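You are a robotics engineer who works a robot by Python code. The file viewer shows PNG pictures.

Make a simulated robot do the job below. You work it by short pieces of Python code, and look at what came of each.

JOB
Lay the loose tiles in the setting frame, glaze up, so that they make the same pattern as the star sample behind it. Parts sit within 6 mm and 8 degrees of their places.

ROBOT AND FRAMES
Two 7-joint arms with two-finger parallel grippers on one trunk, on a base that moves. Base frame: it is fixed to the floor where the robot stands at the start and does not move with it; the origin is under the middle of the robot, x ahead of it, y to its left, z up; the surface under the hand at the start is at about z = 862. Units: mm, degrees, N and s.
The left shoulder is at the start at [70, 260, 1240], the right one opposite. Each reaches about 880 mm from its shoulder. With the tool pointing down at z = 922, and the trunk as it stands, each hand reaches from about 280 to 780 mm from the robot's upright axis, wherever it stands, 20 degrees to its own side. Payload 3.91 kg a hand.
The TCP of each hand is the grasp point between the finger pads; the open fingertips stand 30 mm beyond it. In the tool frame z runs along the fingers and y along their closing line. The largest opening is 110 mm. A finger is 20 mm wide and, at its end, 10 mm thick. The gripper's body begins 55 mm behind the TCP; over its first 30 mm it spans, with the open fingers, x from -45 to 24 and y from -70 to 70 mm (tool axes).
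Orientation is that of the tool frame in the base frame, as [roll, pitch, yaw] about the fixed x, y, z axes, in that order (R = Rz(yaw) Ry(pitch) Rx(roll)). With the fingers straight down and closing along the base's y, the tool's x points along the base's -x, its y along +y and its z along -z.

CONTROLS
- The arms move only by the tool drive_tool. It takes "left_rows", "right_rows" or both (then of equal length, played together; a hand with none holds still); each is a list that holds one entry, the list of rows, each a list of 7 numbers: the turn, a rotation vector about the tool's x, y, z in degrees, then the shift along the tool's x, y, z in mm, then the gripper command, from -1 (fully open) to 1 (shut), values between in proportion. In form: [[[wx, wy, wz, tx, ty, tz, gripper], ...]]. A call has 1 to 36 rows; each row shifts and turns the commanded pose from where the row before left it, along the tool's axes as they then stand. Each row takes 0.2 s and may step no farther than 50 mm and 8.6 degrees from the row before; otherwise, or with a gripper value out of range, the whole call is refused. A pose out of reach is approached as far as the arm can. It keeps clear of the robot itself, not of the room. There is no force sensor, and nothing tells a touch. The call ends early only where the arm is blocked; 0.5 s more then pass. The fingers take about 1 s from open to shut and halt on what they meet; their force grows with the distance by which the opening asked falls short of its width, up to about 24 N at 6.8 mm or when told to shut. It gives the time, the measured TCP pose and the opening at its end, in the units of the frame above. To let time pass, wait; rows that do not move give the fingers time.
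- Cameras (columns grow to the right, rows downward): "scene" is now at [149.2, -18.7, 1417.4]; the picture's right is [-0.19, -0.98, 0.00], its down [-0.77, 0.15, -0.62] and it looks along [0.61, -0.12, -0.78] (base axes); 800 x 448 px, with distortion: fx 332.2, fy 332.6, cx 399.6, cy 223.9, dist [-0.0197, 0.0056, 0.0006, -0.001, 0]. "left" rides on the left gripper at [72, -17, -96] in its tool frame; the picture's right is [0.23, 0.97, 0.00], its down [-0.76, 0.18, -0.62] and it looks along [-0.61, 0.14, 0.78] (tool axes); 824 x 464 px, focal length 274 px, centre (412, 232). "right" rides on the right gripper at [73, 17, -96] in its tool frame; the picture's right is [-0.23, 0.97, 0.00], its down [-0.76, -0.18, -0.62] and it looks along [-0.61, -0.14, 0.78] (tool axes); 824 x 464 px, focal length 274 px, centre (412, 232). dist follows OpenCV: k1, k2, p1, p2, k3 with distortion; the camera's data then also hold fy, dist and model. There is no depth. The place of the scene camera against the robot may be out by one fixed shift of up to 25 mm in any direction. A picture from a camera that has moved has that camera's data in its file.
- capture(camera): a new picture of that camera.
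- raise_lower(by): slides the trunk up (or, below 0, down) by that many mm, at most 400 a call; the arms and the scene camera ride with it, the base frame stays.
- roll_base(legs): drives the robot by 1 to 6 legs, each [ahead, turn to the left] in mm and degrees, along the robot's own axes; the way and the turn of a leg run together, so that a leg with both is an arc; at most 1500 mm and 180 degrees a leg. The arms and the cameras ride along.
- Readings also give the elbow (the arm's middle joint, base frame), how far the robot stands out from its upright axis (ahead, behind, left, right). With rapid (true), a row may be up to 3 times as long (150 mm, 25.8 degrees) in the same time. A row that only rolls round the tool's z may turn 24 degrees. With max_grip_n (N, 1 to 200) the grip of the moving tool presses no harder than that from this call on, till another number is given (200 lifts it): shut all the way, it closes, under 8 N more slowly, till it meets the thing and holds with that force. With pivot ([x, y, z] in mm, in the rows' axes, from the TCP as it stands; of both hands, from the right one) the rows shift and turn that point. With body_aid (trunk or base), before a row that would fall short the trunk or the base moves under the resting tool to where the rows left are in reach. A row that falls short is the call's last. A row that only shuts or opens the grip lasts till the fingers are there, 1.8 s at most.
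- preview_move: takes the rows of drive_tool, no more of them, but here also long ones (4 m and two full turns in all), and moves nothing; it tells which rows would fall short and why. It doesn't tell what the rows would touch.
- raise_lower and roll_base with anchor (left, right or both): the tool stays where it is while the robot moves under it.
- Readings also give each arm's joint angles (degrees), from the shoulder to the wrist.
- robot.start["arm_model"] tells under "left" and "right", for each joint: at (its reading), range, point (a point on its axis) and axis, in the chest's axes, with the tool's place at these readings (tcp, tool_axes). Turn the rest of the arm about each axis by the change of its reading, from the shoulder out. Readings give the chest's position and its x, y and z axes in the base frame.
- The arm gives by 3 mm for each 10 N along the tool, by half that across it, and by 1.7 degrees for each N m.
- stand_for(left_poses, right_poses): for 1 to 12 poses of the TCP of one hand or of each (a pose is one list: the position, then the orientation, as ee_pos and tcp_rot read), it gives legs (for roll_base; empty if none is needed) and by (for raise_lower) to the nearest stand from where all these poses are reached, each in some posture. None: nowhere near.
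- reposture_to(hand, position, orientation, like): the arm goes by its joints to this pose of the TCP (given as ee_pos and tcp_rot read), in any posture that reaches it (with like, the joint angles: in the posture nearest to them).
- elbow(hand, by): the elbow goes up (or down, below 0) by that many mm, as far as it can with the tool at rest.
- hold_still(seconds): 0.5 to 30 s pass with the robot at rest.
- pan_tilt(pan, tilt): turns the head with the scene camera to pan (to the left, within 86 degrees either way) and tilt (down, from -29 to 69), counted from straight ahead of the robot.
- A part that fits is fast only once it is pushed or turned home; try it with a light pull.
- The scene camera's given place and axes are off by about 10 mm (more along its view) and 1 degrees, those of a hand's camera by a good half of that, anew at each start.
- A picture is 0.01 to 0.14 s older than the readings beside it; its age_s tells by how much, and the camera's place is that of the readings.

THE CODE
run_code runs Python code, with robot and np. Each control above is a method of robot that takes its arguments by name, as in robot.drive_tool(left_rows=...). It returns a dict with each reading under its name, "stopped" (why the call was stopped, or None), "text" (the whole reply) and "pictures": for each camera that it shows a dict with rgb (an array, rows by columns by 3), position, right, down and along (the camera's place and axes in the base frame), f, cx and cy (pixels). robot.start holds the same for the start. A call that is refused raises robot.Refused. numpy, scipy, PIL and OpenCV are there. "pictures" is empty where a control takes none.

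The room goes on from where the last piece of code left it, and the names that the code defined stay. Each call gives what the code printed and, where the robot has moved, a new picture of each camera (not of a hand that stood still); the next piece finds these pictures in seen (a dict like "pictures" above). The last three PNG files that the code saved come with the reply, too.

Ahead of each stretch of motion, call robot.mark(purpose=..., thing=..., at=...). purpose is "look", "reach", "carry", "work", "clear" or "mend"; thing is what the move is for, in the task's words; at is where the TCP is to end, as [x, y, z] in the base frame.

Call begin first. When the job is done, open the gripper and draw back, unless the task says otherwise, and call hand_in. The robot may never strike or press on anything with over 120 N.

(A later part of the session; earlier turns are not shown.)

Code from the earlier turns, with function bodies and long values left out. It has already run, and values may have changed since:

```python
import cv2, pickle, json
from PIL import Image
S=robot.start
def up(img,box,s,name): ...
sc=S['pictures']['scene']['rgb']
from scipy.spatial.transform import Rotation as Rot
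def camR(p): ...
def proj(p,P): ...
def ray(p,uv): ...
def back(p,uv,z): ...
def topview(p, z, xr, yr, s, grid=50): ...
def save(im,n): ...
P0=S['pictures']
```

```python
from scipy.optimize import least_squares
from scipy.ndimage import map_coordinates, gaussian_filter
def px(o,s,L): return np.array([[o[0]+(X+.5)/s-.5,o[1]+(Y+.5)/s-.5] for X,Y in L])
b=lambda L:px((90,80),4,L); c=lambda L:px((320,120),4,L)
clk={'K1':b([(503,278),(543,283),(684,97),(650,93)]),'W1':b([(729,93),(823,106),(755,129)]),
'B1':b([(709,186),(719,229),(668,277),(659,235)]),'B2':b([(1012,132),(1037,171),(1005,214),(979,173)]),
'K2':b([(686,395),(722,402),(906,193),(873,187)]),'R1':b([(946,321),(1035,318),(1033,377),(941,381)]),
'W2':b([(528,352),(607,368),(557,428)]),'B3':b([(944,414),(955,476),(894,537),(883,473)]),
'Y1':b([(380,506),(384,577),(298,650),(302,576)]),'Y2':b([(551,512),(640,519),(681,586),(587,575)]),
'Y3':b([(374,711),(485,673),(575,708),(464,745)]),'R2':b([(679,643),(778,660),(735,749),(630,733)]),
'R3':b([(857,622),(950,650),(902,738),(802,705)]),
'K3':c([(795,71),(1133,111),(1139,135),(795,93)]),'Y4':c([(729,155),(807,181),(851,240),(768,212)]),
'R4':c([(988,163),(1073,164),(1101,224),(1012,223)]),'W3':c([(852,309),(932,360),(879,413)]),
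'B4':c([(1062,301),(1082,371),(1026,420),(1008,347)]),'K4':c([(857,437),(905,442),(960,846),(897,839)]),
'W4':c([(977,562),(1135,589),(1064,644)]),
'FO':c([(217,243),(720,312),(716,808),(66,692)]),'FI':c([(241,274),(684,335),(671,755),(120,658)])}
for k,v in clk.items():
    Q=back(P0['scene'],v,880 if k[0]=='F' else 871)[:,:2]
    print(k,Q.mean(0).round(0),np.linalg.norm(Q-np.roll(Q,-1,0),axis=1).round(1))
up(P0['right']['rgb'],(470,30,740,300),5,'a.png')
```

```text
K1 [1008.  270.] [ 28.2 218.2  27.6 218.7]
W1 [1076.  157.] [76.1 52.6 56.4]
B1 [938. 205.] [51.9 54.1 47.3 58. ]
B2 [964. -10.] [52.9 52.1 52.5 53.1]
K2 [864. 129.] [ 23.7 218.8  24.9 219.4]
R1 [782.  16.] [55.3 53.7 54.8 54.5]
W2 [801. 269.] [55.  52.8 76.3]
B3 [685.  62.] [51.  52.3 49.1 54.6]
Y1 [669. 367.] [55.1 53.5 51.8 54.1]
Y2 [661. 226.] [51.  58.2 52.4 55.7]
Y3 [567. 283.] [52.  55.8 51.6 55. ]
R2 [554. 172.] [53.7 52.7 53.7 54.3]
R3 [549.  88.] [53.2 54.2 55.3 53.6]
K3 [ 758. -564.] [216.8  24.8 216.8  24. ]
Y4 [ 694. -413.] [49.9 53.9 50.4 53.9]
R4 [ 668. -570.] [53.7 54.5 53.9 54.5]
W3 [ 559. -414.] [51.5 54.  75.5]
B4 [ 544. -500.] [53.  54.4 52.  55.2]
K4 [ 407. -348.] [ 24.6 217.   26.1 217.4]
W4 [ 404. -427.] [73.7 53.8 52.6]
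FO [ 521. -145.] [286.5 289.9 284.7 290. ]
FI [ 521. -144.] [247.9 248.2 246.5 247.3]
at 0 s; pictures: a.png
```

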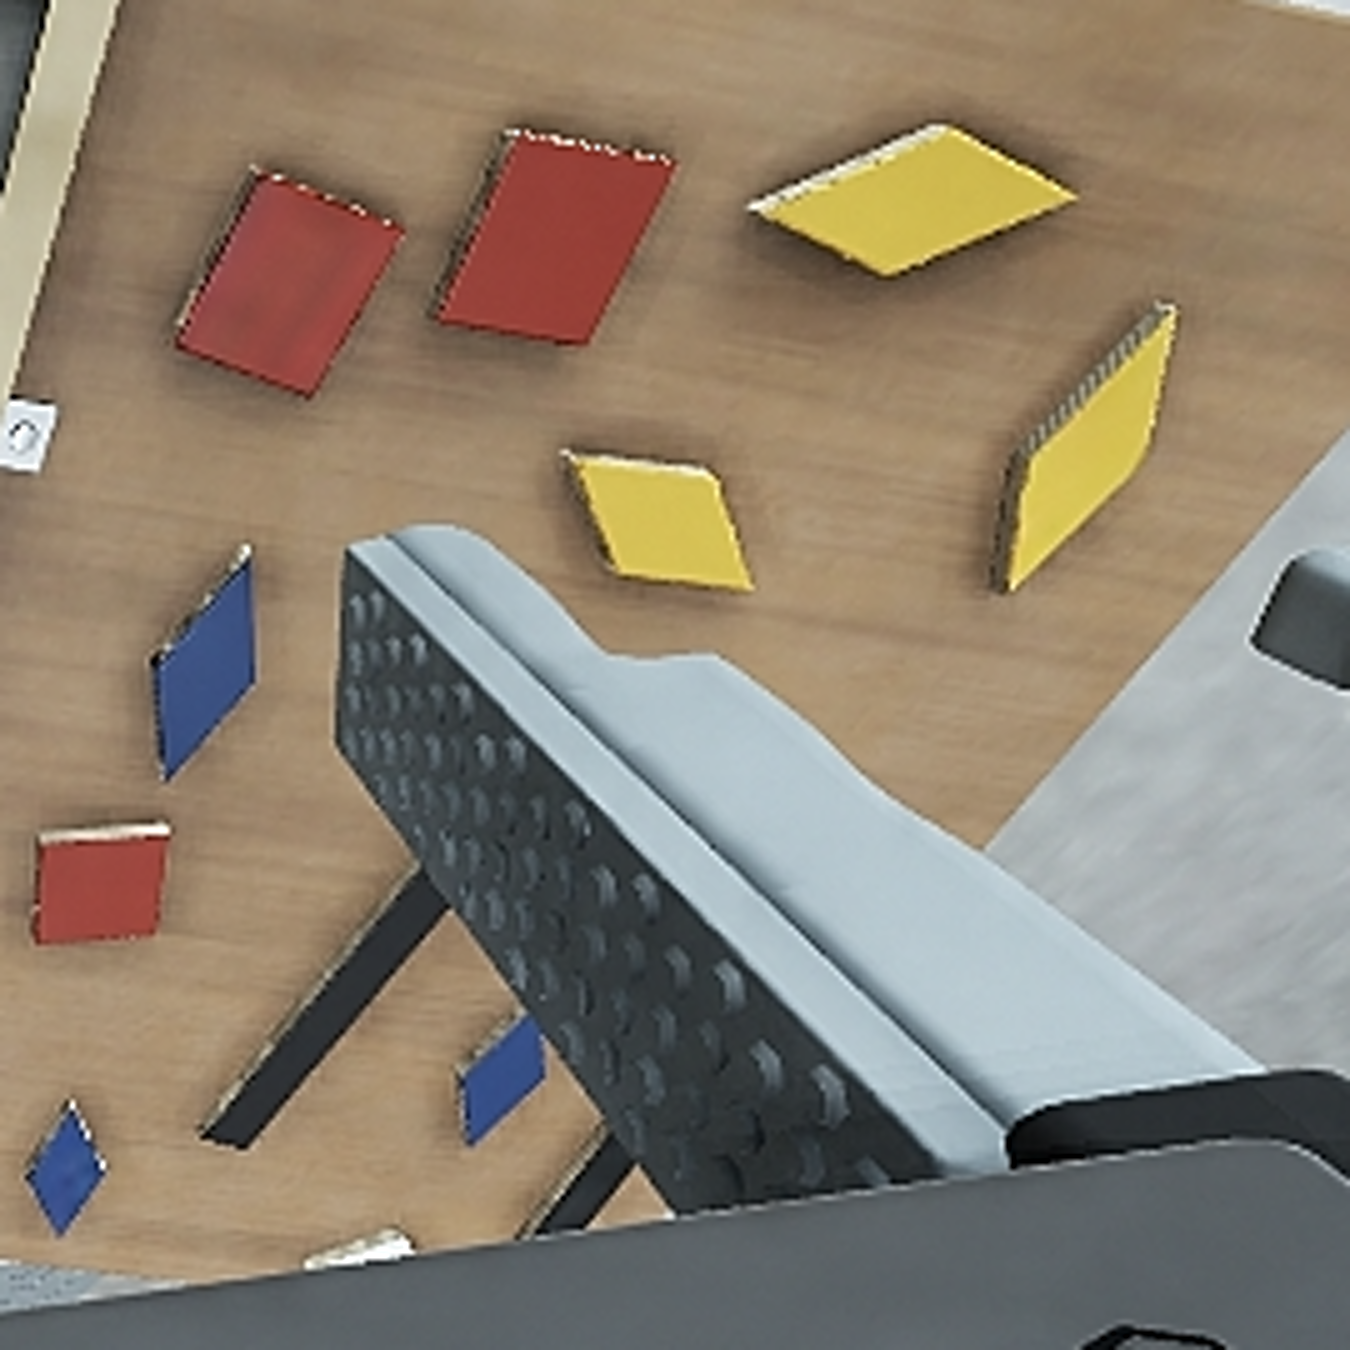

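```python
r=robot.capture(camera='left'); print(r.keys()); print(r['text'])
p=r['pictures']['left']; print({a:b for a,b in p.items() if a!='rgb'})
r=robot.capture(camera='right'); p=r['pictures']['right']; print({a:b for a,b in p.items() if a!='rgb'})
print(np.abs(p['rgb'].astype(int)-P0['right']['rgb']).mean())
r1=lambda L:px((470,30),5,L); r2=lambda L:px((160,0),4,L); l1=lambda L:px((0,0),5,L); l2=lambda L:px((270,0),4,L)
clkR={'R3':r1([(260,177),(404,233),(312,397),(177,342)]),'R2':r1([(510,138),(678,163),(583,345),(440,320)]),
'Y3':r1([(759,212),(947,128),(1078,198),(885,277)]),'Y1':r1([(1175,313),(1152,447),(1009,592),(1028,462)]),
'Y2':r1([(573,459),(714,477),(754,590),(621,573)]),'B3':r1([(249,557),(256,680),(166,781),(160,663)]),
'R1':r1([(39,843),(168,835),(157,934),(37,943)]),'B2':r1([(70,1108),(104,1170),(61,1236),(27,1175)]),
'W4':r2([(138,208),(265,327),(74,299)]),'W3':r2([(407,548),(457,697),(357,626)]),'B4':r2([(238,546),(276,650),(227,711),(188,613)]),
'R4':r2([(201,816),(299,816),(331,895),(241,893)]),'FO':r2([(595,679),(1161,757),(1348,60)]),'FI':r2([(634,648),(1131,716),(1280,118)])}
clkL={'B3':l1([(1228,475),(1263,686),(1147,793),(1100,605)]),'FO':l1([(656,629)]),'FI':l1([(559,511)]),
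'R2':l2([(101,169),(280,297),(369,108)]),'Y3':l2([(460,222),(652,230),(765,381),(590,378)]),'Y2':l2([(276,438),(428,526),(470,678),(333,598)]),
'Y1':l2([(845,556),(814,704),(700,783),(718,656)]),'W2':l2([(453,822),(480,969),(376,906)])}
DIM=dict(sR=54.,sD=53.,sT=52.5,KL=217.,KW=24.5,FO=288.,FI=247.5,zT=871.,zF=880.)
def shape(name,D=None):
    D=D or DIM; t=name[0]
    if t=='R': h=D['sR']/2; return np.array([[h,h],[-h,h],[-h,-h],[h,-h]])
    if t in 'YB':
        a=D['sD']*np.cos(np.pi/8); bb=D['sD']*np.sin(np.pi/8); return np.array([[a,0],[0,bb],[-a,0],[0,-bb]])
    if t=='W':
        h=D['sT']/2**.5; return np.array([[0,h/2],[-h,-h/2],[h,-h/2]])   # origin mid-altitude, apex +y
    if t=='K': a=D['KL']/2; bb=D['KW']/2; return np.array([[a,bb],[-a,bb],[-a,-bb],[a,-bb]])
    h=D[name]/2; return np.array([[h,h],[-h,h],[-h,-h],[h,-h]])
def R2(deg): t=np.radians(deg); return np.array([[np.cos(t),-np.sin(t)],[np.sin(t),np.cos(t)]])
def poly(name,pose,D=None): return shape(name,D)@R2(pose[2]).T+np.asarray(pose[:2])
def fitpose(name,Q):
    best=None; c0=Q.mean(0)
    for th in range(-180,180,15):
        f=lambda x:np.min(np.linalg.norm(poly(name,x)[None]-Q[:,None],axis=2),axis=1)
        s=least_squares(f,[c0[0],c0[1],th])
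        if best is None or s.cost<best.cost-1e-3: best=s
    x=best.x.copy(); sym={'R':90,'F':90,'W':360}.get(name[0],180)
    x[2]=(x[2]+sym/2)%sym-sym/2
    return x
T={k:fitpose(k,back(P0['scene'],v,880 if k[0]=='F' else 871)[:,:2]) for k,v in clk.items()}
def corr(p,e):
    q=dict(p); R=camR(p); U,_,Vt=np.linalg.svd(R); R=U@Vt
    q['position']=np.asarray(p['position'],float)+R.T@e[:3]
    R=Rot.from_rotvec(np.radians(e[3:6])).as_matrix()@R
    q['right'],q['down'],q['along']=R
    return q
obs=[]
for cam,C,off in (('scene',clk,(0,0)),('right',clkR,(35,-14)),('left',clkL,(30,-12))):
    for k,v in C.items():
        Q=back(P0[cam],v,880 if k[0]=='F' else 871)[:,:2]; M=poly(k,T[k])
        if len(Q)==len(M): Q=Q-Q.mean(0)+M.mean(0)
        else: Q=Q+off
        idx=np.argmin(np.linalg.norm(M[None]-Q[:,None],axis=2),axis=1)
        assert len(set(idx))==len(idx),(cam,k)
        obs.append((cam,k,idx,v))
names=[k for k in T if k!='FI']; dk=list(DIM)
def unpack(x):
    E={c:x[6*i:6*i+6] for i,c in enumerate(('scene','right','left'))}
    D=dict(zip(dk,x[18:18+len(dk)])); o=18+len(dk)
    TT={k:x[o+3*i:o+3*i+3] for i,k in enumerate(names)}; TT['FI']=TT['FO']
    return E,D,TT
def res(x):
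    E,D,TT=unpack(x); C={c:corr(P0[c],E[c]) for c in E}; r=[]
    for cam,k,idx,v in obs:
        M=poly(k,TT[k],D)[idx]; z=D['zF'] if k[0]=='F' else D['zT']
        r.append((proj(C[cam],np.c_[M,np.full(len(M),z)])-v).ravel()/0.4)
    r+= [E['scene']/[18,18,18,.8,.8,.8],E['right']/[3.5,3.5,4,.4,.4,.4],E['left']/[3.5,3.5,4,.4,.4,.4],[(D['zT']-871)/4]]
    return np.concatenate(r)
x0=np.r_[np.zeros(18),[DIM[k] for k in dk],np.concatenate([T[k] for k in names])]
s=least_squares(res,x0); E,D,TT=unpack(s.x)
np.set_printoptions(suppress=True,precision=2,linewidth=150)
print(np.sqrt(np.mean(res(s.x)**2))*0.4,E,{k:round(v,1) for k,v in D.items()})
for k in TT: print(k,TT[k])
```

```text
dict_keys(['stopped', 'text', 'taken', 'pictures'])
taken
{'position': array([ 494.4,  265.1, 1220.7]), 'right': array([-2.270e-01,  9.739e-01, -7.000e-04]), 'down': array([0.7618, 0.178 , 0.6228]), 'along': array([ 0.6067,  0.1409, -0.7823]), 'f': 273.9, 'cx': 412.0, 'cy': 232.0, 'age_s': 0.034}
{'position': array([ 377.8,  -62.1, 1376.4]), 'right': array([0.2277, 0.9737, 0.0011]), 'down': array([ 0.7614, -0.1788,  0.6231]), 'along': array([ 0.6069, -0.1409, -0.7822]), 'f': 273.9, 'cx': 412.0, 'cy': 232.0, 'age_s': 0.034}
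6.2113812632518695
0.3848697300615664 {'scene': array([ -8.08,  16.39, -14.06,   0.7 ,  -0.52,  -0.31]), 'right': array([2.82, 1.67, 4.7 , 0.54, 0.84, 0.31]), 'left': array([-1.57,  0.13, -8.2 ,  0.32, -0.13,  0.22])} {'sR': np.float64(53.2), 'sD': np.float64(52.7), 'sT': np.float64(53.1), 'KL': np.float64(216.0), 'KW': np.float64(25.4), 'FO': np.float64(287.7), 'FI': np.float64(247.8), 'zT': np.float64(866.8), 'zF': np.float64(873.6)}
K1 [974.5  269.6  -20.78]
W1 [1033.92  159.62   66.41]
B1 [905.58 206.38 -11.98]
B2 [929.16  -7.04  -7.43]
K2 [833.39 131.89 -32.02]
R1 [752.1   21.04  -7.1 ]
W2 [ 773.23  266.01 -161.33]
B3 [657.75  67.85 -19.9 ]
Y1 [644.01 371.37 -11.74]
Y2 [635.31 231.47  48.13]
Y3 [543.45 289.37  79.33]
R2 [529.4  178.65 -21.28]
R3 [523.45  95.35 -30.98]
K3 [ 723.99 -557.27   68.08]
Y4 [ 661.86 -406.57   26.98]
R4 [ 634.87 -563.25  -14.12]
W3 [ 527.81 -412.49  166.26]
B4 [ 512.69 -493.    -40.84]
K4 [ 377.55 -340.11  -20.65]
W4 [ 368.35 -417.76   68.  ]
FO [ 494.07 -137.57  -22.04]
FI [ 494.07 -137.57  -22.04]
at 0 s; pictures: none, as the robot has not moved
```

```python
def grab(cam,n=6):
    ps=[robot.capture(camera=cam)['pictures'][cam] for _ in range(n)]
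    p=dict(ps[-1]); p['rgb']=np.mean([q['rgb'].astype(np.float32) for q in ps],0).round().astype(np.uint8); return p
def toolR(rot): return Rot.from_euler('xyz',rot,degrees=True).as_matrix()
A0={c:grab(c,8) for c in ('scene','left','right')}
def crop(img,box,s,pts=None,polys=None):
    x0,y0,x1,y1=box
    c=cv2.resize(img[y0:y1,x0:x1],None,fx=s,fy=s,interpolation=cv2.INTER_CUBIC).copy()
    f=lambda q:((np.asarray(q)-[x0,y0]+.5)*s-.5)
    if pts is not None:
        for q in pts: cv2.circle(c,tuple(np.round(f(q)).astype(int)),2,(255,0,0),-1)
    if polys is not None:
        for Q in polys: cv2.polylines(c,[np.round(f(Q)*16).astype(np.int32)],True,(0,255,0),1,cv2.LINE_AA,4)
    return c
ims=[]
for h,boxes in (('left',[(250,135,330,215),(485,180,565,260)]),('right',[(255,170,335,250),(520,120,600,200)])):
    R=toolR(S[h+'_tcp_rot']); t=np.array(S[h+'_ee_pos'])
    print(h,R.T@(A0[h]['position']-t),(camR(A0[h])@R).round(4).tolist())
    pts=np.array([[sx*10,sy*55,30] for sx in (1,-1) for sy in (1,-1)])@R.T+t
    uv=proj(A0[h],pts); print(uv)
    ims.append(np.hstack([crop(A0[h]['rgb'],bx,9,uv) for bx in boxes]))
save(np.vstack(ims),'a.png')
```

```text
left [ 72.7 -14.5 -97.2] [[0.227, 0.9739, 0.0007], [-0.7618, 0.178, -0.6228], [-0.6067, 0.1409, 0.7823]]
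[[511.53 196.52]
 [300.67 151.68]
 [496.16 225.39]
 [301.42 187.43]]
right [ 71.6   17.17 -95.87] [[-0.2277, 0.9737, 0.0006], [-0.7614, -0.1777, -0.6234], [-0.6069, -0.1423, 0.782]]
[[518.97 151.59]
 [306.68 196.86]
 [518.62 187.69]
 [322.65 225.92]]
at 0 s; pictures: a.png
```

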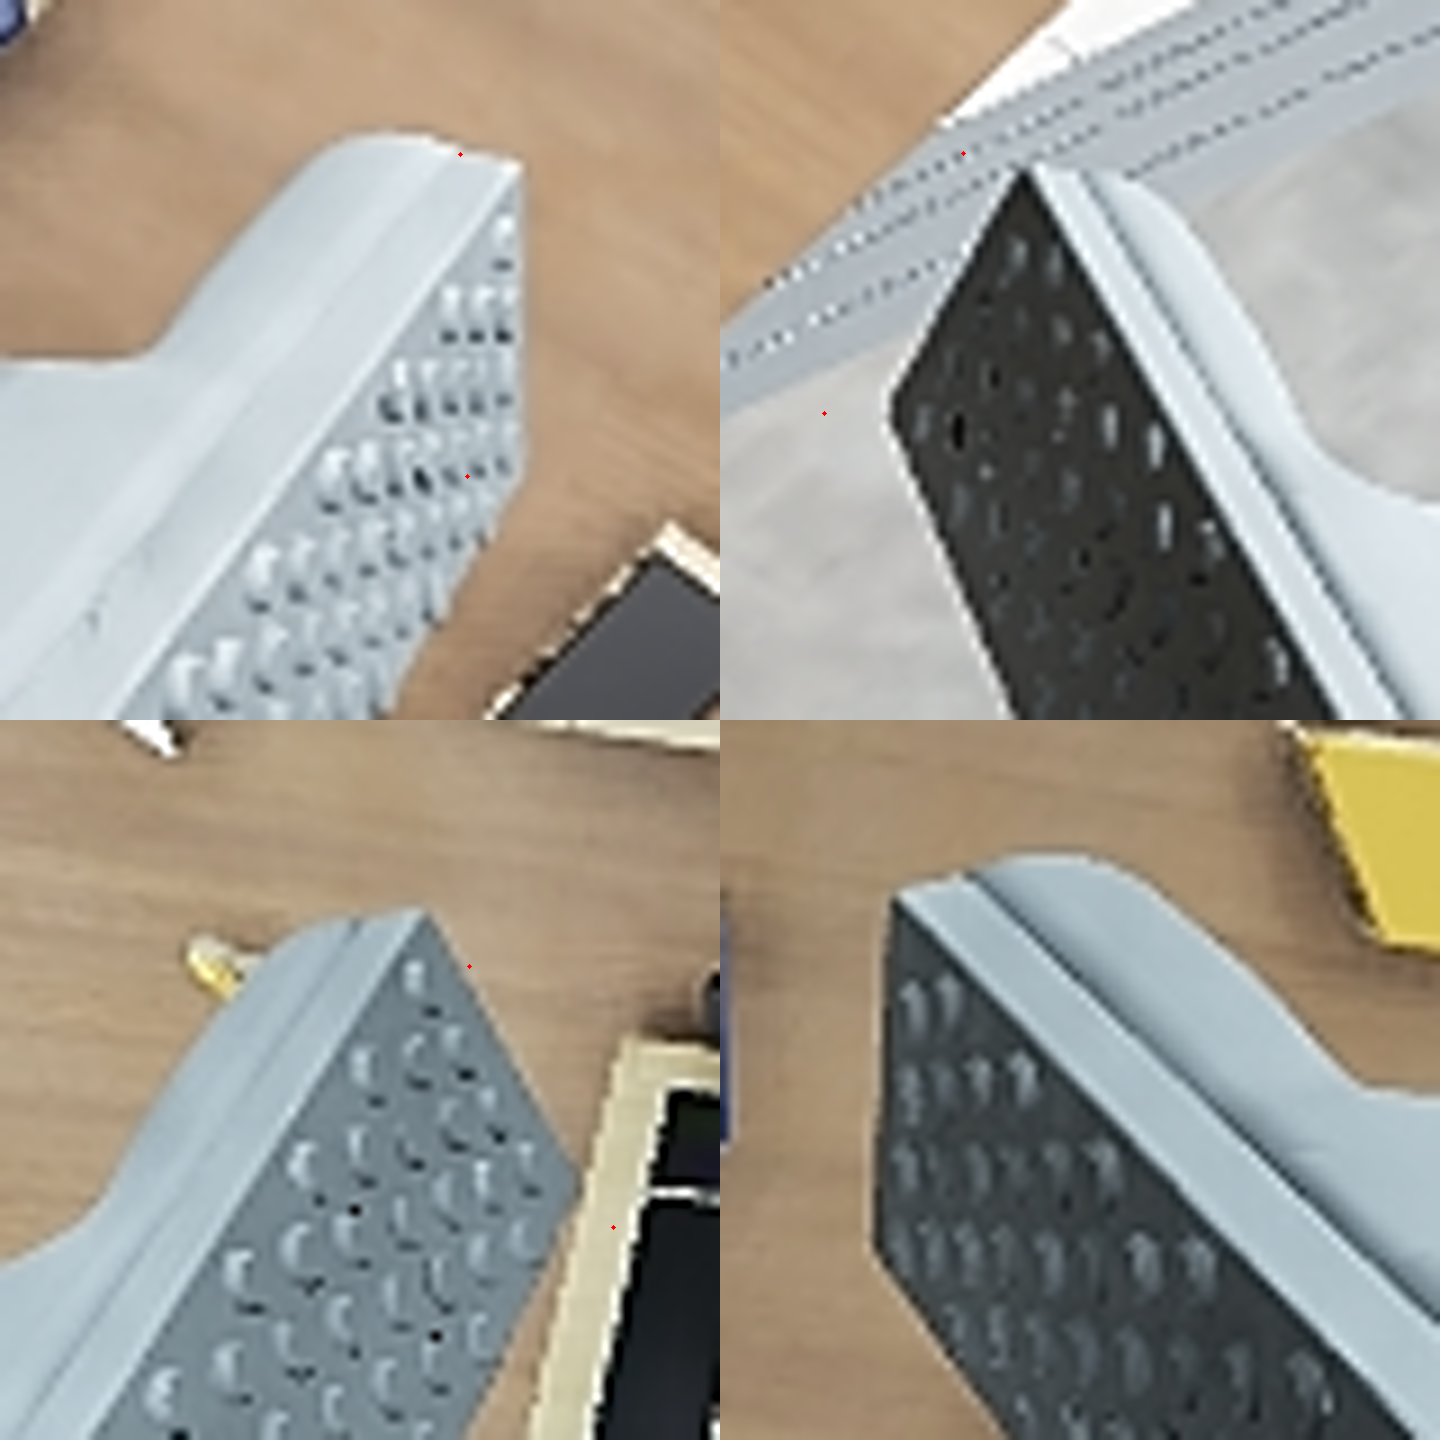

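```python
tipobs={'left':np.array([[518.5,197.9],[307.7,153.0],[503.2,225.7],[307.7,188.2]]),'right':np.array([[538.8,139.2],[302.0,190.4],[536.6,178.4],[319.2,221.2]])}
def res2(x):
    E,D,TT=unpack(x); C={c:corr(P0[c],E[c]) for c in E}; r=[]
    for cam,k,idx,v in obs:
        M=poly(k,TT[k],D)[idx]; z=D['zF'] if k[0]=='F' else D['zT']
        r.append((proj(C[cam],np.c_[M,np.full(len(M),z)])-v).ravel()/0.4)
    for h in tipobs:
        R=toolR(S[h+'_tcp_rot']); t=np.array(S[h+'_ee_pos'])
        pts=np.array([[sx*x[-1],sy*55,30] for sx in (1,-1) for sy in (1,-1)])@R.T+t
        r.append((proj(C[h],pts)-tipobs[h]).ravel()/0.4)
    r+= [E['scene']/[18,18,22,.8,.8,.8],E['right']/[4,4,9,.5,.5,.5],E['left']/[4,4,9,.5,.5,.5],[(D['zT']-871)/6]]
    return np.concatenate(r)
s=least_squares(res2,np.r_[s.x[:len(x0)],10]); E,D,TT=unpack(s.x)
print(np.sqrt(np.mean(res2(s.x)**2))*0.4,E,{k:round(float(v),1) for k,v in D.items()},s.x[-1]); print(res2(s.x)[-35:-19]*.4)
for k in TT: print(k,TT[k])
# table corners
Cs=corr(P0['scene'],E['scene'])
print(back(Cs,[[98.5,270],[245,98],[688,150.5],[540,360]],D['zT']-9))
# arm model
AM=S['arm_model']
def fk(h,q,full=False):
    m=AM[h]; R=np.eye(3); t=np.zeros(3); pts=[]; axs=[]
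    for a0,p,ax,qi in zip(m['at'],m['point'],m['axis'],q):
        p=np.array(p); ax=np.array(ax)/np.linalg.norm(ax)
        pts.append(R@p+t); axs.append(R@ax)
        Ri=Rot.from_rotvec(ax*np.radians(qi-a0)).as_matrix()
        t=R@(p-Ri@p)+t; R=R@Ri
    pos=R@np.array(m['tcp'])+t; Rt=R@np.array(m['tool_axes']).T
    return (pos,Rt,np.array(pts),np.array(axs)) if full else (pos,Rt)
for h in AM: print(fk(h,AM[h]['at'],True)[2], fk(h,[0]*7,True))
```

```text
0.38061959924147276 {'scene': array([-4.83, 19.05, -6.66,  0.74, -0.49, -0.42]), 'right': array([-0.71,  0.56, 13.87,  0.47,  0.81,  0.18]), 'left': array([-4.04, -1.49,  0.78,  0.34, -0.13,  0.04])} {'sR': 53.6, 'sD': 53.2, 'sT': 53.5, 'KL': 217.2, 'KW': 25.6, 'FO': 289.7, 'FI': 249.5, 'zT': 855.1, 'zF': 862.0} 9.599438661798915
[ 0.14  0.3  -0.07  0.18 -0.04  0.14  0.06 -0.61 -0.21 -0.26 -0.02 -0.07  0.01  0.34  0.18  0.01]
K1 [983.28 268.23 -20.91]
W1 [1042.78  157.22   66.32]
B1 [913.68 204.52 -12.05]
B2 [936.6  -10.76  -7.51]
K2 [840.66 129.52 -32.16]
R1 [758.45  17.76  -7.21]
W2 [ 780.74  264.76 -161.44]
B3 [663.56  65.03 -20.01]
Y1 [650.6  371.45 -11.87]
Y2 [641.41 230.13  48.01]
Y3 [548.86 288.78  79.21]
R2 [534.42 177.01 -21.39]
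R3 [528.32  92.97 -31.08]
K3 [ 728.55 -563.74   67.94]
Y4 [ 666.47 -412.33   26.85]
R4 [ 638.92 -569.62  -14.2 ]
W3 [ 531.63 -418.18  166.19]
B4 [ 516.27 -499.03  -40.92]
K4 [ 380.52 -345.28  -20.68]
W4 [ 371.22 -423.32   67.94]
FO [ 498.23 -141.61  -22.13]
FI [ 498.23 -141.61  -22.13]
[[ 566.09  501.61  846.07]
 [1135.63  269.59  846.07]
 [ 653.58 -899.79  846.07]
 [ 239.14 -269.15  846.07]]
[[ 69.8 187.7  -3.9]
 [ 69.8 260.   -3.9]
 [155.9 317.4  42.8]
 [375.3 426.4 148.2]
 [541.2 261.6 136.7]
 [567.3 280.3  66.2]
 [567.3 280.3  11.2]] (array([  70.  ,  260.15, -881.82]), array([[-1.,  0.,  0.],
       [ 0.,  1.,  0.],
       [-0.,  0., -1.]]), array([[  69.8 ,  187.7 ,   -3.9 ],
       [  69.79,  260.  ,   -3.89],
       [  69.82,  260.1 , -117.42],
       [ 100.95,  260.19, -382.29],
       [  69.95,  260.15, -614.35],
       [  69.99,  260.12, -691.82],
       [  69.99,  260.15, -746.82]]), array([[ 0., -1., -0.],
       [ 1., -0.,  0.],
       [-0., -0.,  1.],
       [ 0., -1., -0.],
       [ 1., -0.,  0.],
       [-0., -1., -0.],
       [-0., -0.,  1.]]))
[[  69.8 -187.9   -3.9]
 [  69.8 -260.3   -3.9]
 [ 117.9 -269.4   98.5]
 [ 249.1 -267.3  330.6]
 [ 385.   -88.4  264.7]
 [ 449.5  -79.6  222.6]
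 [ 449.6  -79.5  167.6]] (array([  69.95, -260.19, -881.83]), array([[-1.,  0.,  0.],
       [ 0.,  1.,  0.],
       [-0.,  0., -1.]]), array([[  69.8 , -187.9 ,   -3.9 ],
       [  69.8 , -260.3 ,   -3.91],
       [  69.82, -260.22, -117.41],
       [ 100.86, -260.11, -382.22],
       [  69.95, -260.14, -614.3 ],
       [  69.97, -260.1 , -691.83],
       [  69.92, -260.18, -746.83]]), array([[ 0., -1., -0.],
       [-1., -0., -0.],
       [ 0.,  0., -1.],
       [-0., -1., -0.],
       [-1.,  0., -0.],
       [-0., -1., -0.],
       [ 0.,  0., -1.]]))
at 0 s; pictures: none, as the robot has not moved
```

```python
import time
def Rpsi(psi): return Rot.from_euler('z',psi,degrees=True).as_matrix()@np.diag([-1.,1,-1])
def rpy(psi): return Rot.from_matrix(Rpsi(psi)).as_euler('xyz',degrees=True).tolist()
def psi_of(R): return np.degrees(np.arctan2(-R[1,0],-R[0,0]))
def simple_rows(p0,psi0,wps,g=-1):
    rows=[]; p=np.array(p0,float); ps=psi0
    for w in wps:
        d=Rpsi(ps).T@(np.array(w[:3])-p); dps=w[3]-ps
        n=max(1,int(np.ceil(abs(dps)/170)))
        for i in range(n):
            d=Rpsi(ps).T@((np.array(w[:3])-p)/(n-i)); rows.append([0,0,-dps/n,*d,g]); p=p+Rpsi(ps)@d; ps+=dps/n
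    return rows
for wp in ([(400,-345,1000,-20),(400,-345,896,-20)],[(400,-345,1000,60),(400,-345,896,70)],[(400,-345,1000,-100),(400,-345,896,-110)],[(728,-563,1000,60),(728,-563,896,68)]):
    r=robot.preview_move(right_rows=[simple_rows(S['right_ee_pos'],0,wp)]); print({k:v for k,v in r.items() if k!='text'}); print(r['text'])
r=robot.stand_for(right_poses=[[728,-563,896]+rpy(68),[400,-100,910]+rpy(-22),[600,-50,910]+rpy(-22)]); print(r)
r=robot.stand_for(left_poses=[[1043,157,896]+rpy(-22),[400,-100,910]+rpy(-22),[550,-280,910]+rpy(-22),[549,289,896]+rpy(-22)]); print(r)
```

```text
{'stopped': None, 'right hand would fall short': 'row 1, 2 (row 1: joint 7 at its end (1 is at the shoulder); short by 25.0 mm and 1.0 degrees; another posture of the arm reaches the last pose; with body_aid the robot looks for a place from which the rows are in reach)', 'pictures': {}}
right hand would fall short: row 1, 2 (row 1: joint 7 at its end (1 is at the shoulder); short by 25.0 mm and 1.0 degrees; another posture of the arm reaches the last pose; with body_aid the robot looks for a place from which the rows are in reach)
{'stopped': None, 'right hand would fall short': 'row 1, 2 (row 1: joint 3, 7 at its end (1 is at the shoulder); short by 338.0 mm and 52.0 degrees; another posture of the arm reaches the last pose; with body_aid the robot looks for a place from which the rows are in reach)', 'pictures': {}}
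right hand would fall short: row 1, 2 (row 1: joint 3, 7 at its end (1 is at the shoulder); short by 338.0 mm and 52.0 degrees; another posture of the arm reaches the last pose; with body_aid the robot looks for a place from which the rows are in reach)
{'stopped': None, 'every row is in reach': '', 'pictures': {}}
every row is in reach
{'stopped': None, 'right hand would fall short': 'row 1, 2 (row 1: joint 3, 7 at its end (1 is at the shoulder); short by 584.0 mm and 56.0 degrees; no clear posture reaches the last pose from here; it does with the base 100.0 mm ahead and 0.0 to the left and the trunk moved by -150.0; with body_aid the robot looks for a place from which the rows are in reach)', 'pictures': {}}
right hand would fall short: row 1, 2 (row 1: joint 3, 7 at its end (1 is at the shoulder); short by 584.0 mm and 56.0 degrees; no clear posture reaches the last pose from here; it does with the base 100.0 mm ahead and 0.0 to the left and the trunk moved by -150.0; with body_aid the robot looks for a place from which the rows are in reach)
{'stopped': None, 'text': 'legs: [[0.0, -45.0], [212.1, 0.0], [0.0, 45.0]]\nby: 0.0', 'legs': [[0.0, -45.0], [212.1, 0.0], [0.0, 45.0]], 'by': 0.0, 'pictures': {}}
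{'stopped': None, 'text': 'legs: [[0.0, 36.9], [375.0, 0.0], [0.0, -126.9]]\nby: 100.0', 'legs': [[0.0, 36.9], [375.0, 0.0], [0.0, -126.9]], 'by': 100.0, 'pictures': {}}
at 0 s; pictures: scene
```

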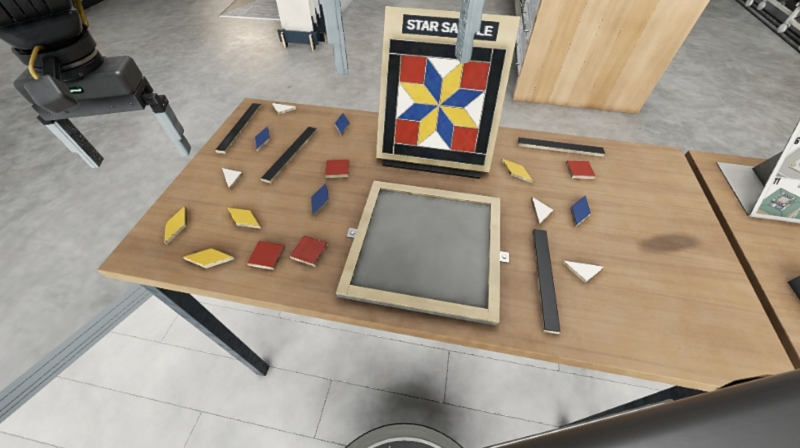

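```python
def ik(h,pos,R,q0,fix=None,w=0.02):
    rg=np.array(AM[h]['range']); q=np.array(q0,float)
    for it in range(60):
        p,Rt,pts,axs=fk(h,q,True)
        e=np.r_[pos-p,Rot.from_matrix(R@Rt.T).as_rotvec()*300]
        J=np.array([np.r_[np.cross(a,p-c),a*300] for a,c in zip(axs,pts)]).T
        if fix is not None: J[:,fix]=0
        if np.linalg.norm(e)<0.05: return q,pts[3],True
        dq=J.T@np.linalg.solve(J@J.T+np.eye(6)*25,e); m=np.abs(dq).max()
        q+=np.degrees(dq*min(1,0.3/m))
    return q,pts[3],False
def family(h,pos,psi=0):
    out=[]; rg=np.array(AM[h]['range']); rng=np.random.default_rng(0)
    for j3 in range(-140,141,20):
        sols=[]
        for t in range(6):
            q0=rng.uniform(rg[:,0],rg[:,1]); q0[2]=j3
            q,el,ok=ik(h,np.array(pos,float),Rpsi(psi),q0,fix=2); q=(q+180)%360-180
            if ok and np.all(q[:6]>=rg[:6,0]) and np.all(q[:6]<=rg[:6,1]) and not any(np.abs(q-s).max()<2 for s in sols):
                sols.append(q); print('  ',q.round(0),el.round(0))
for pos in ([400,-50,-345],[450,-350,-345],[680,-400,-345]):
    print(pos); family('right',pos)
```

```text
[400, -50, -345]
   [ 113.   -9. -140.  116.  -33.    1. -155.] [ 421. -180.  116.]
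   [  99.    2. -120.  114.  -59.   -3. -161.] [ 446. -245.   43.]
   [  85.    7. -100.  112.  -82.   -9. -165.] [ 447. -275.  -42.]
[450, -350, -345]
   [ 109.   43. -140.  115.  -51.   -2.  155.] [ 352. -504.   69.]
   [  98.   49. -120.  114.  -66.   -5.  152.] [ 336. -530.   19.]
   [  86.   52. -100.  113.  -79.   -8.  150.] [ 325. -540.  -29.]
   [  98.  -22.  120.  114.   62.   -4. -180.] [ 430. -145.   32.]
   [109. -13. 140. 116.  42.  -0. 176.] [ 430. -194.   96.]
[680, -400, -345]
   [  83.   10. -140.    8.  -70.   49.  101.] [ 440. -304.  -74.]
   [  92.   18. -140.   36.  -57.   39.  119.] [ 436. -361.  -16.]
   [ 77.  19. -20.   4. -69. -64.  53.] [ 428. -374.  -58.]
   [ 65.   6.   0.  26.  66. -93. -72.] [ 424. -302. -133.]
   [ 69.  19.   0.  18. -69. -83.  51.] [ 414. -384. -104.]
   [ 75.   5.  20.   9.  70. -71. -79.] [ 440. -305.  -74.]
   [  92.    7.  140.   37.   56.   39. -146.] [ 443. -329.  -14.]
at 0 s; pictures: none, as the robot has not moved
```

```python
CC={c:corr(A0[c],E[c]) for c in E}
TH=-22.13; FC=np.array([498.2,-141.6])
nv=np.array([np.cos(np.radians(TH)),np.sin(np.radians(TH))]); tv=np.array([-nv[1],nv[0]])
def dl(p): p=np.asarray(p); return np.stack([p[...,:2]@nv,p[...,:2]@tv],-1)
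def tri(L):
    A=np.zeros((3,3)); bb=np.zeros(3)
    for p,uv in L:
        d=ray(p,uv)[0]; d/=np.linalg.norm(d); M=np.eye(3)-np.outer(d,d); A+=M; bb+=M@p['position']
    X=np.linalg.solve(A,bb); return X,[np.round(proj(p,X)-uv,1).tolist() for p,uv in L]
a6=lambda q:px((350,0),6,[q])[0]
for nm,L in {'BL':[(CC['scene'],a6((159,945))),(CC['right'],r2([(1148,884)])[0]),(CC['left'],l1([(716,898)])[0])],
 'BR':[(CC['scene'],a6((834,1030))),(CC['right'],r2([(657,823)])[0])],
 'pBL':[(CC['scene'],a6((196,914))),(CC['right'],r2([(1121,901)])[0]),(CC['left'],l1([(598,890)])[0])],
 'pBR':[(CC['scene'],a6((802,990))),(CC['right'],r2([(678,846)])[0])],
 'ctr':[(CC['scene'],a6((535,632))),(CC['right'],r2([(876,1090)])[0])]}.items():
    X,e=tri(L); print(nm,X,dl(X),e)
# fit sample plane from its square pattern
def spt(x,u,v): # u right, v up the board
    d,l,z,yaw,tilt=x[:5]; n=R2(TH+yaw)@[1,0]; rt=np.r_[n[1],-n[0],0]; upv=np.r_[n*np.sin(np.radians(tilt)),np.cos(np.radians(tilt))]
    return np.r_[d*nv+l*tv,z]+np.multiply.outer(u,rt)+np.multiply.outer(v,upv)
O=[('scene',a6((244,235)),-1,1),('scene',a6((936,297)),1,1),('scene',a6((802,990)),1,-1),('scene',a6((196,914)),-1,-1),('scene',a6((535,632)),0,0),
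('right',r2([(1121,901)])[0],-1,-1),('right',r2([(678,846)])[0],1,-1),('right',r2([(876,1090)])[0],0,0),('left',l1([(598,890)])[0],-1,-1)]
f=lambda x:np.concatenate([proj(CC[c],spt(x,u*x[5],v*x[5]))-uv for c,uv,u,v in O])
ss=least_squares(f,[800,57,1000,0,25,120]); SX=ss.x; print(SX,f(SX))
sz=5; g=np.arange(-170,210,1/3.5); U,V=np.meshgrid(np.arange(-160,160,1/3.5),g[::-1])
for c in ('scene','right','left'):
    uv=proj(CC[c],spt(SX,U,V)).astype(np.float32); save(cv2.remap(A0[c]['rgb'],uv[...,0],uv[...,1],cv2.INTER_CUBIC),'s_%s.png'%c)
for u,v in((-140,-140),(140,-140),(140,200),(-140,200)): X=spt(SX,u,v); print(dl(X),X[2])
```

```text
BL [773.03 -81.27 855.74] [746.7  215.92] [[-0.0, 0.4], [0.1, 0.4], [-0.3, -0.1]]
BR [ 665.4  -338.04  861.03] [743.73 -62.48] [[0.1, -0.0], [0.1, -0.0]]
pBL [766.37 -96.91 873.95] [746.42 198.93] [[0.1, 0.7], [0.2, -0.1], [-0.9, 1.3]]
pBR [ 671.4  -323.02  879.64] [743.63 -46.3 ] [[0.2, -0.1], [0.2, -0.1]]
ctr [ 771.8  -231.63  985.53] [802.2   76.18] [[0.1, -0.0], [0.1, -0.0]]
[806.58  76.07 982.45   0.57  28.65 123.79] [-0.62  0.55  0.02  0.13  0.61  0.54 -0.06  0.88  0.26  0.12  0.39 -0.29  0.02  0.1   0.08  0.29 -0.52  1.13]
[738.08 215.39] 859.5820662532429
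[740.85 -64.59] 859.5820662532429
[903.84 -62.98] 1157.9638522843754
[901.07 217.01] 1157.9638522843754
at 0 s; pictures: s_scene.png, s_right.png, s_left.png
```

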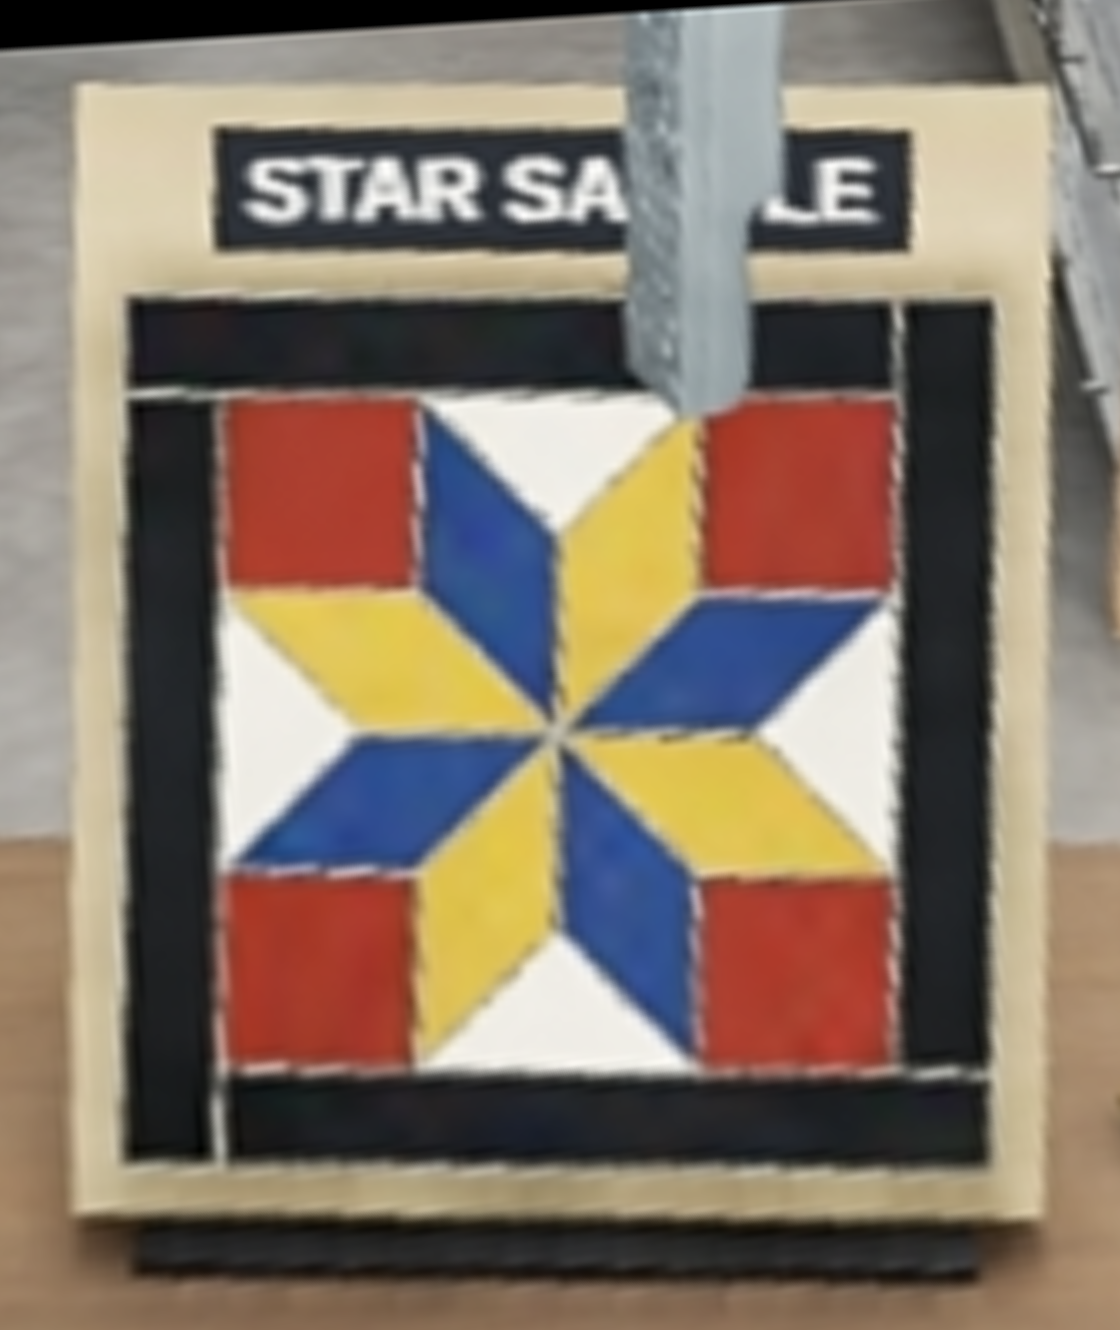

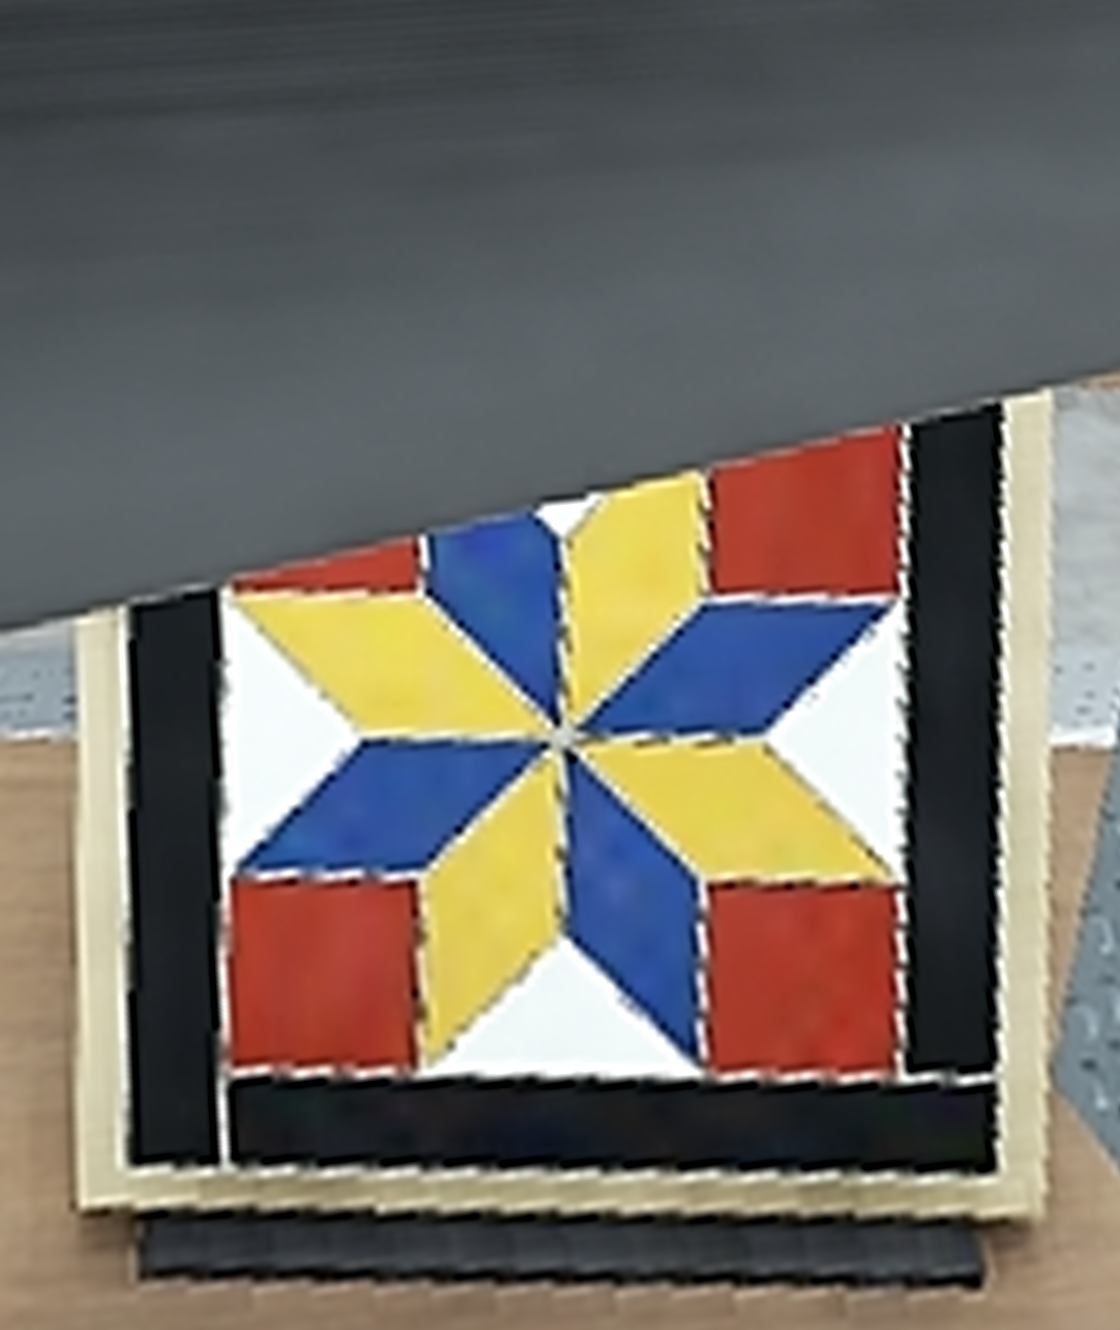

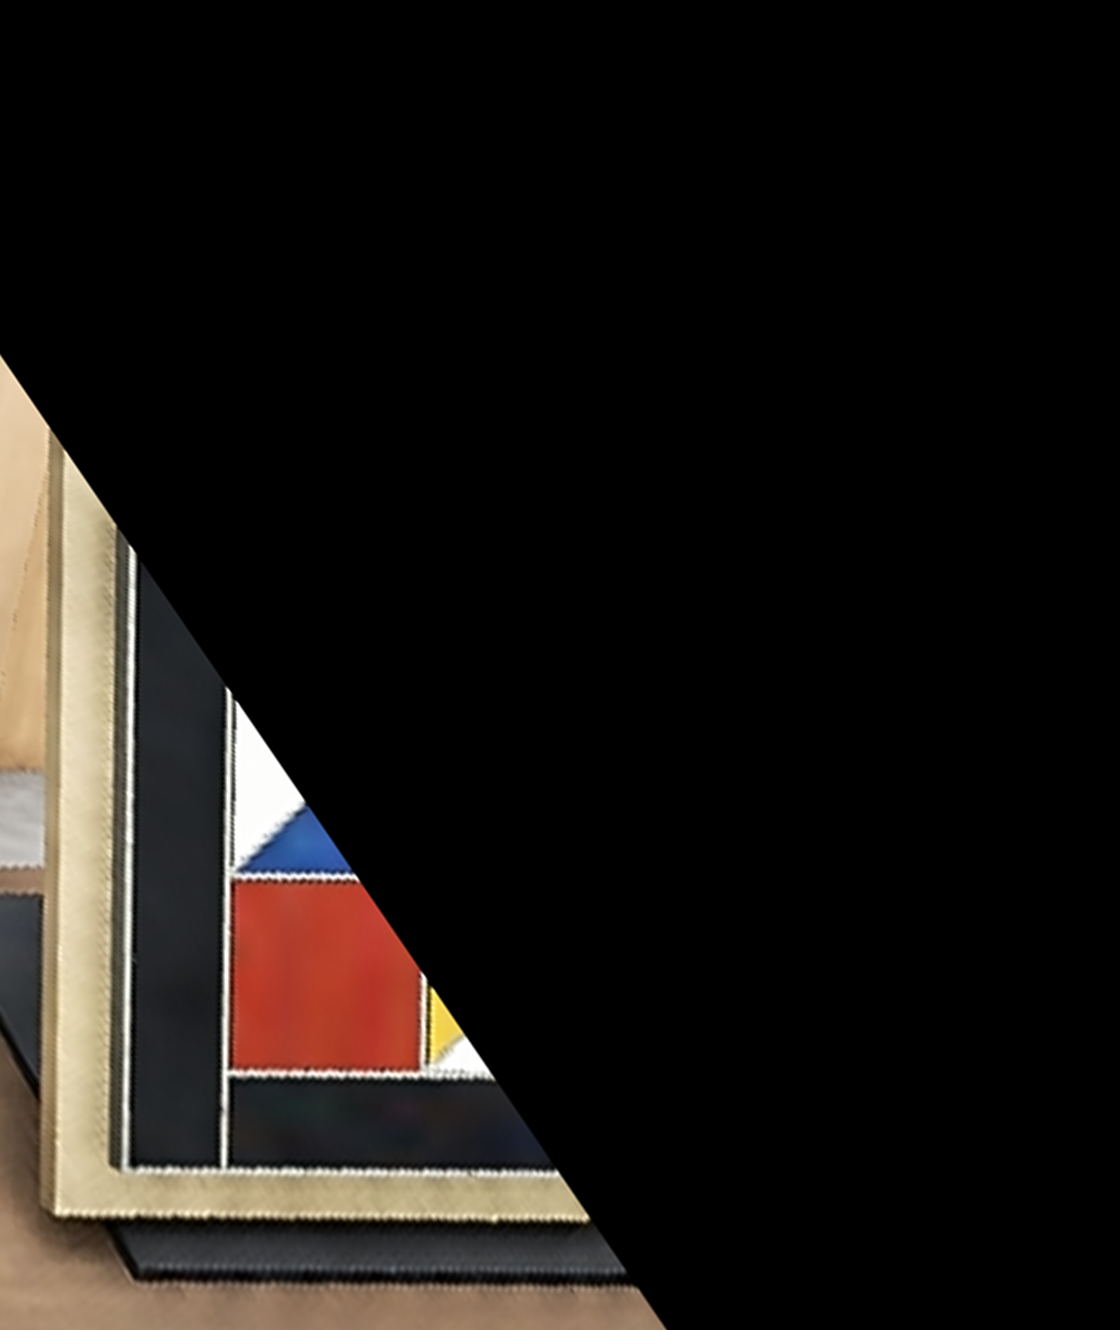

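```python
def slots(a=56.5,g=2.6,w=27.8):
    e=lambda k:np.array([np.cos(k*np.pi/4),np.sin(k*np.pi/4)]); H=a*(1+.5**.5); SL={}
    for k in range(8): SL[('B' if k%2==0 else 'Y')+'s%d'%k]=np.r_[a/2*(e(k)+e(k+1)),45*k+22.5]
    for k in (1,3,5,7): SL['Rs%d'%k]=np.r_[e(k)*(a+a*.5**.5),0]
    for k in (0,2,4,6):
        SL['Ws%d'%k]=np.r_[e(k)*((a+H)/2+.1036*g),90+45*k]
        SL['Ks%d'%k]=np.r_[e(k)*(H+w/2)+e(k+2)*w/2,90+45*k]
    return SL
SL=slots()
im=np.full((600,600,3),200,np.uint8); col={'B':(40,70,170),'Y':(230,200,50),'R':(190,40,30),'W':(255,255,255),'K':(20,20,20)}
for k,v in SL.items():
    Q=poly(k,v,D); q=np.c_[300-Q[:,1]*2.2,300-Q[:,0]*2.2]; cv2.fillPoly(im,[np.round(q*16).astype(np.int32)],col[k[0]],cv2.LINE_AA,4)
    cv2.putText(im,k,(int(285-v[1]*2.2),int(305-v[0]*2.2)),0,.5,(0,200,0),2)
save(im,'a.png')
TD={k:np.r_[dl(v[:2]),v[2]-TH] for k,v in TT.items()}
for k in TD: print(k,TD[k].round(0),end='; ')
def torob(st,p): return R2(-st[2])@(np.asarray(p[:2])-st[:2])
def psirange(h,st,p,z):
    # coarse: which yaws (table frame) preview as reachable
    q=torob(st,p); ok=[]
    for ps in (range(-330,-29,30) if h=='right' else range(-300,31,30)):
        p0=S[h+'_ee_pos']; mid=-150 if h=='right' else -120
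        wp=[(450,-250 if h=='right' else 250,1050,mid),(q[0],q[1],z+60,ps),(q[0],q[1],z,ps)]
        r=robot.preview_move(**{h+'_rows':[simple_rows(p0,0,wp)]})
        if 'every row' in r['text']: ok.append(int((ps+st[2])%360))
    return q.round(0),ok
t0=time.time()
stA=np.array([120,120,30.]); stB=np.array([120,120,-30.])
print()
for k in ('K3','R4','Y4','K4','W4'): print(k,psirange('right',stA,TD[k],895))
for k in ('Ks0','Ks6','Rs7','Ws6'): print(k,psirange('right',stA,SL[k][:2]+TD['FO'][:2],905))
for k in ('W1','K1','B2','Y3','R3','Y1'): print(k,psirange('left',stB,TD[k],895))
for k in ('Ks4','Ks2','Rs5','Rs3','Ws4','Ys7'): print(k,psirange('left',stB,SL[k][:2]+TD['FO'][:2],905))
print(time.time()-t0)
```

```text
K1 [810. 619.   1.]; W1 [907. 538.  88.]; B1 [769. 534.  10.]; B2 [872. 343.  15.]; K2 [730. 437. -10.]; R1 [696. 302.  15.]; W2 [ 623.  539. -139.]; B3 [590. 310.   2.]; Y1 [463. 589.  10.]; Y2 [507. 455.  70.]; Y3 [400. 474. 101.]; R2 [428. 365.   1.]; R3 [454. 285.  -9.]; K3 [ 887. -248.   90.]; Y4 [ 773. -131.   49.]; R4 [ 806. -287.    8.]; W3 [ 650. -187.  188.]; B4 [ 666. -268.  -19.]; K4 [ 483. -176.    1.]; W4 [ 503. -252.   90.]; FO [515.  57.  -0.]; FI [515.  57.  -0.]; 
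K3 (array([ 481., -702.]), [60, 90, 120, 150, 180, 210, 240, 270])
R4 (array([ 391., -696.]), [60, 90, 120, 150, 180, 210, 240, 270])
Y4 (array([ 440., -544.]), [60, 90, 120, 150, 180, 210, 240, 270, 300])
K4 (array([ 166., -438.]), [])
W4 (array([ 146., -514.]), [])
Ks0 (array([ 413., -296.]), [60, 90, 120, 150, 180, 210, 240, 270, 300, 330, 0])
Ks6 (array([ 267., -355.]), [])
Rs7 (array([ 335., -346.]), [60, 90, 120, 150, 180, 210, 240, 270, 300, 330, 0])
Ws6 (array([ 272., -319.]), [])
W1 (array([472., 756.]), [90, 120, 150, 180, 210, 240, 270, 300, 330, 0])
K1 (array([348., 777.]), [90, 120, 150, 180, 210, 240, 270, 300, 330, 0])
B2 (array([540., 569.]), [60, 90, 120, 150, 180, 210, 240, 270, 300, 330, 0])
Y3 (array([ 65., 447.]), [])
R3 (array([207., 310.]), [])
Y1 (array([ 62., 578.]), [])
Ks4 (array([285.,  75.]), [30, 60, 90, 120, 150, 180, 210, 240, 270])
Ks2 (array([306., 231.]), [])
Rs5 (array([349.,  49.]), [30, 60, 90, 120, 150, 180, 210, 240, 270])
Rs3 (array([281., 167.]), [])
Ws4 (array([307., 104.]), [30, 60, 90, 120, 150, 180, 210, 240, 270])
Ys7 (array([425., 149.]), [30, 60, 90, 120, 150, 180, 210, 240, 270, 300])
117.59839010238647
at 0 s; pictures: scene, a.png
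```

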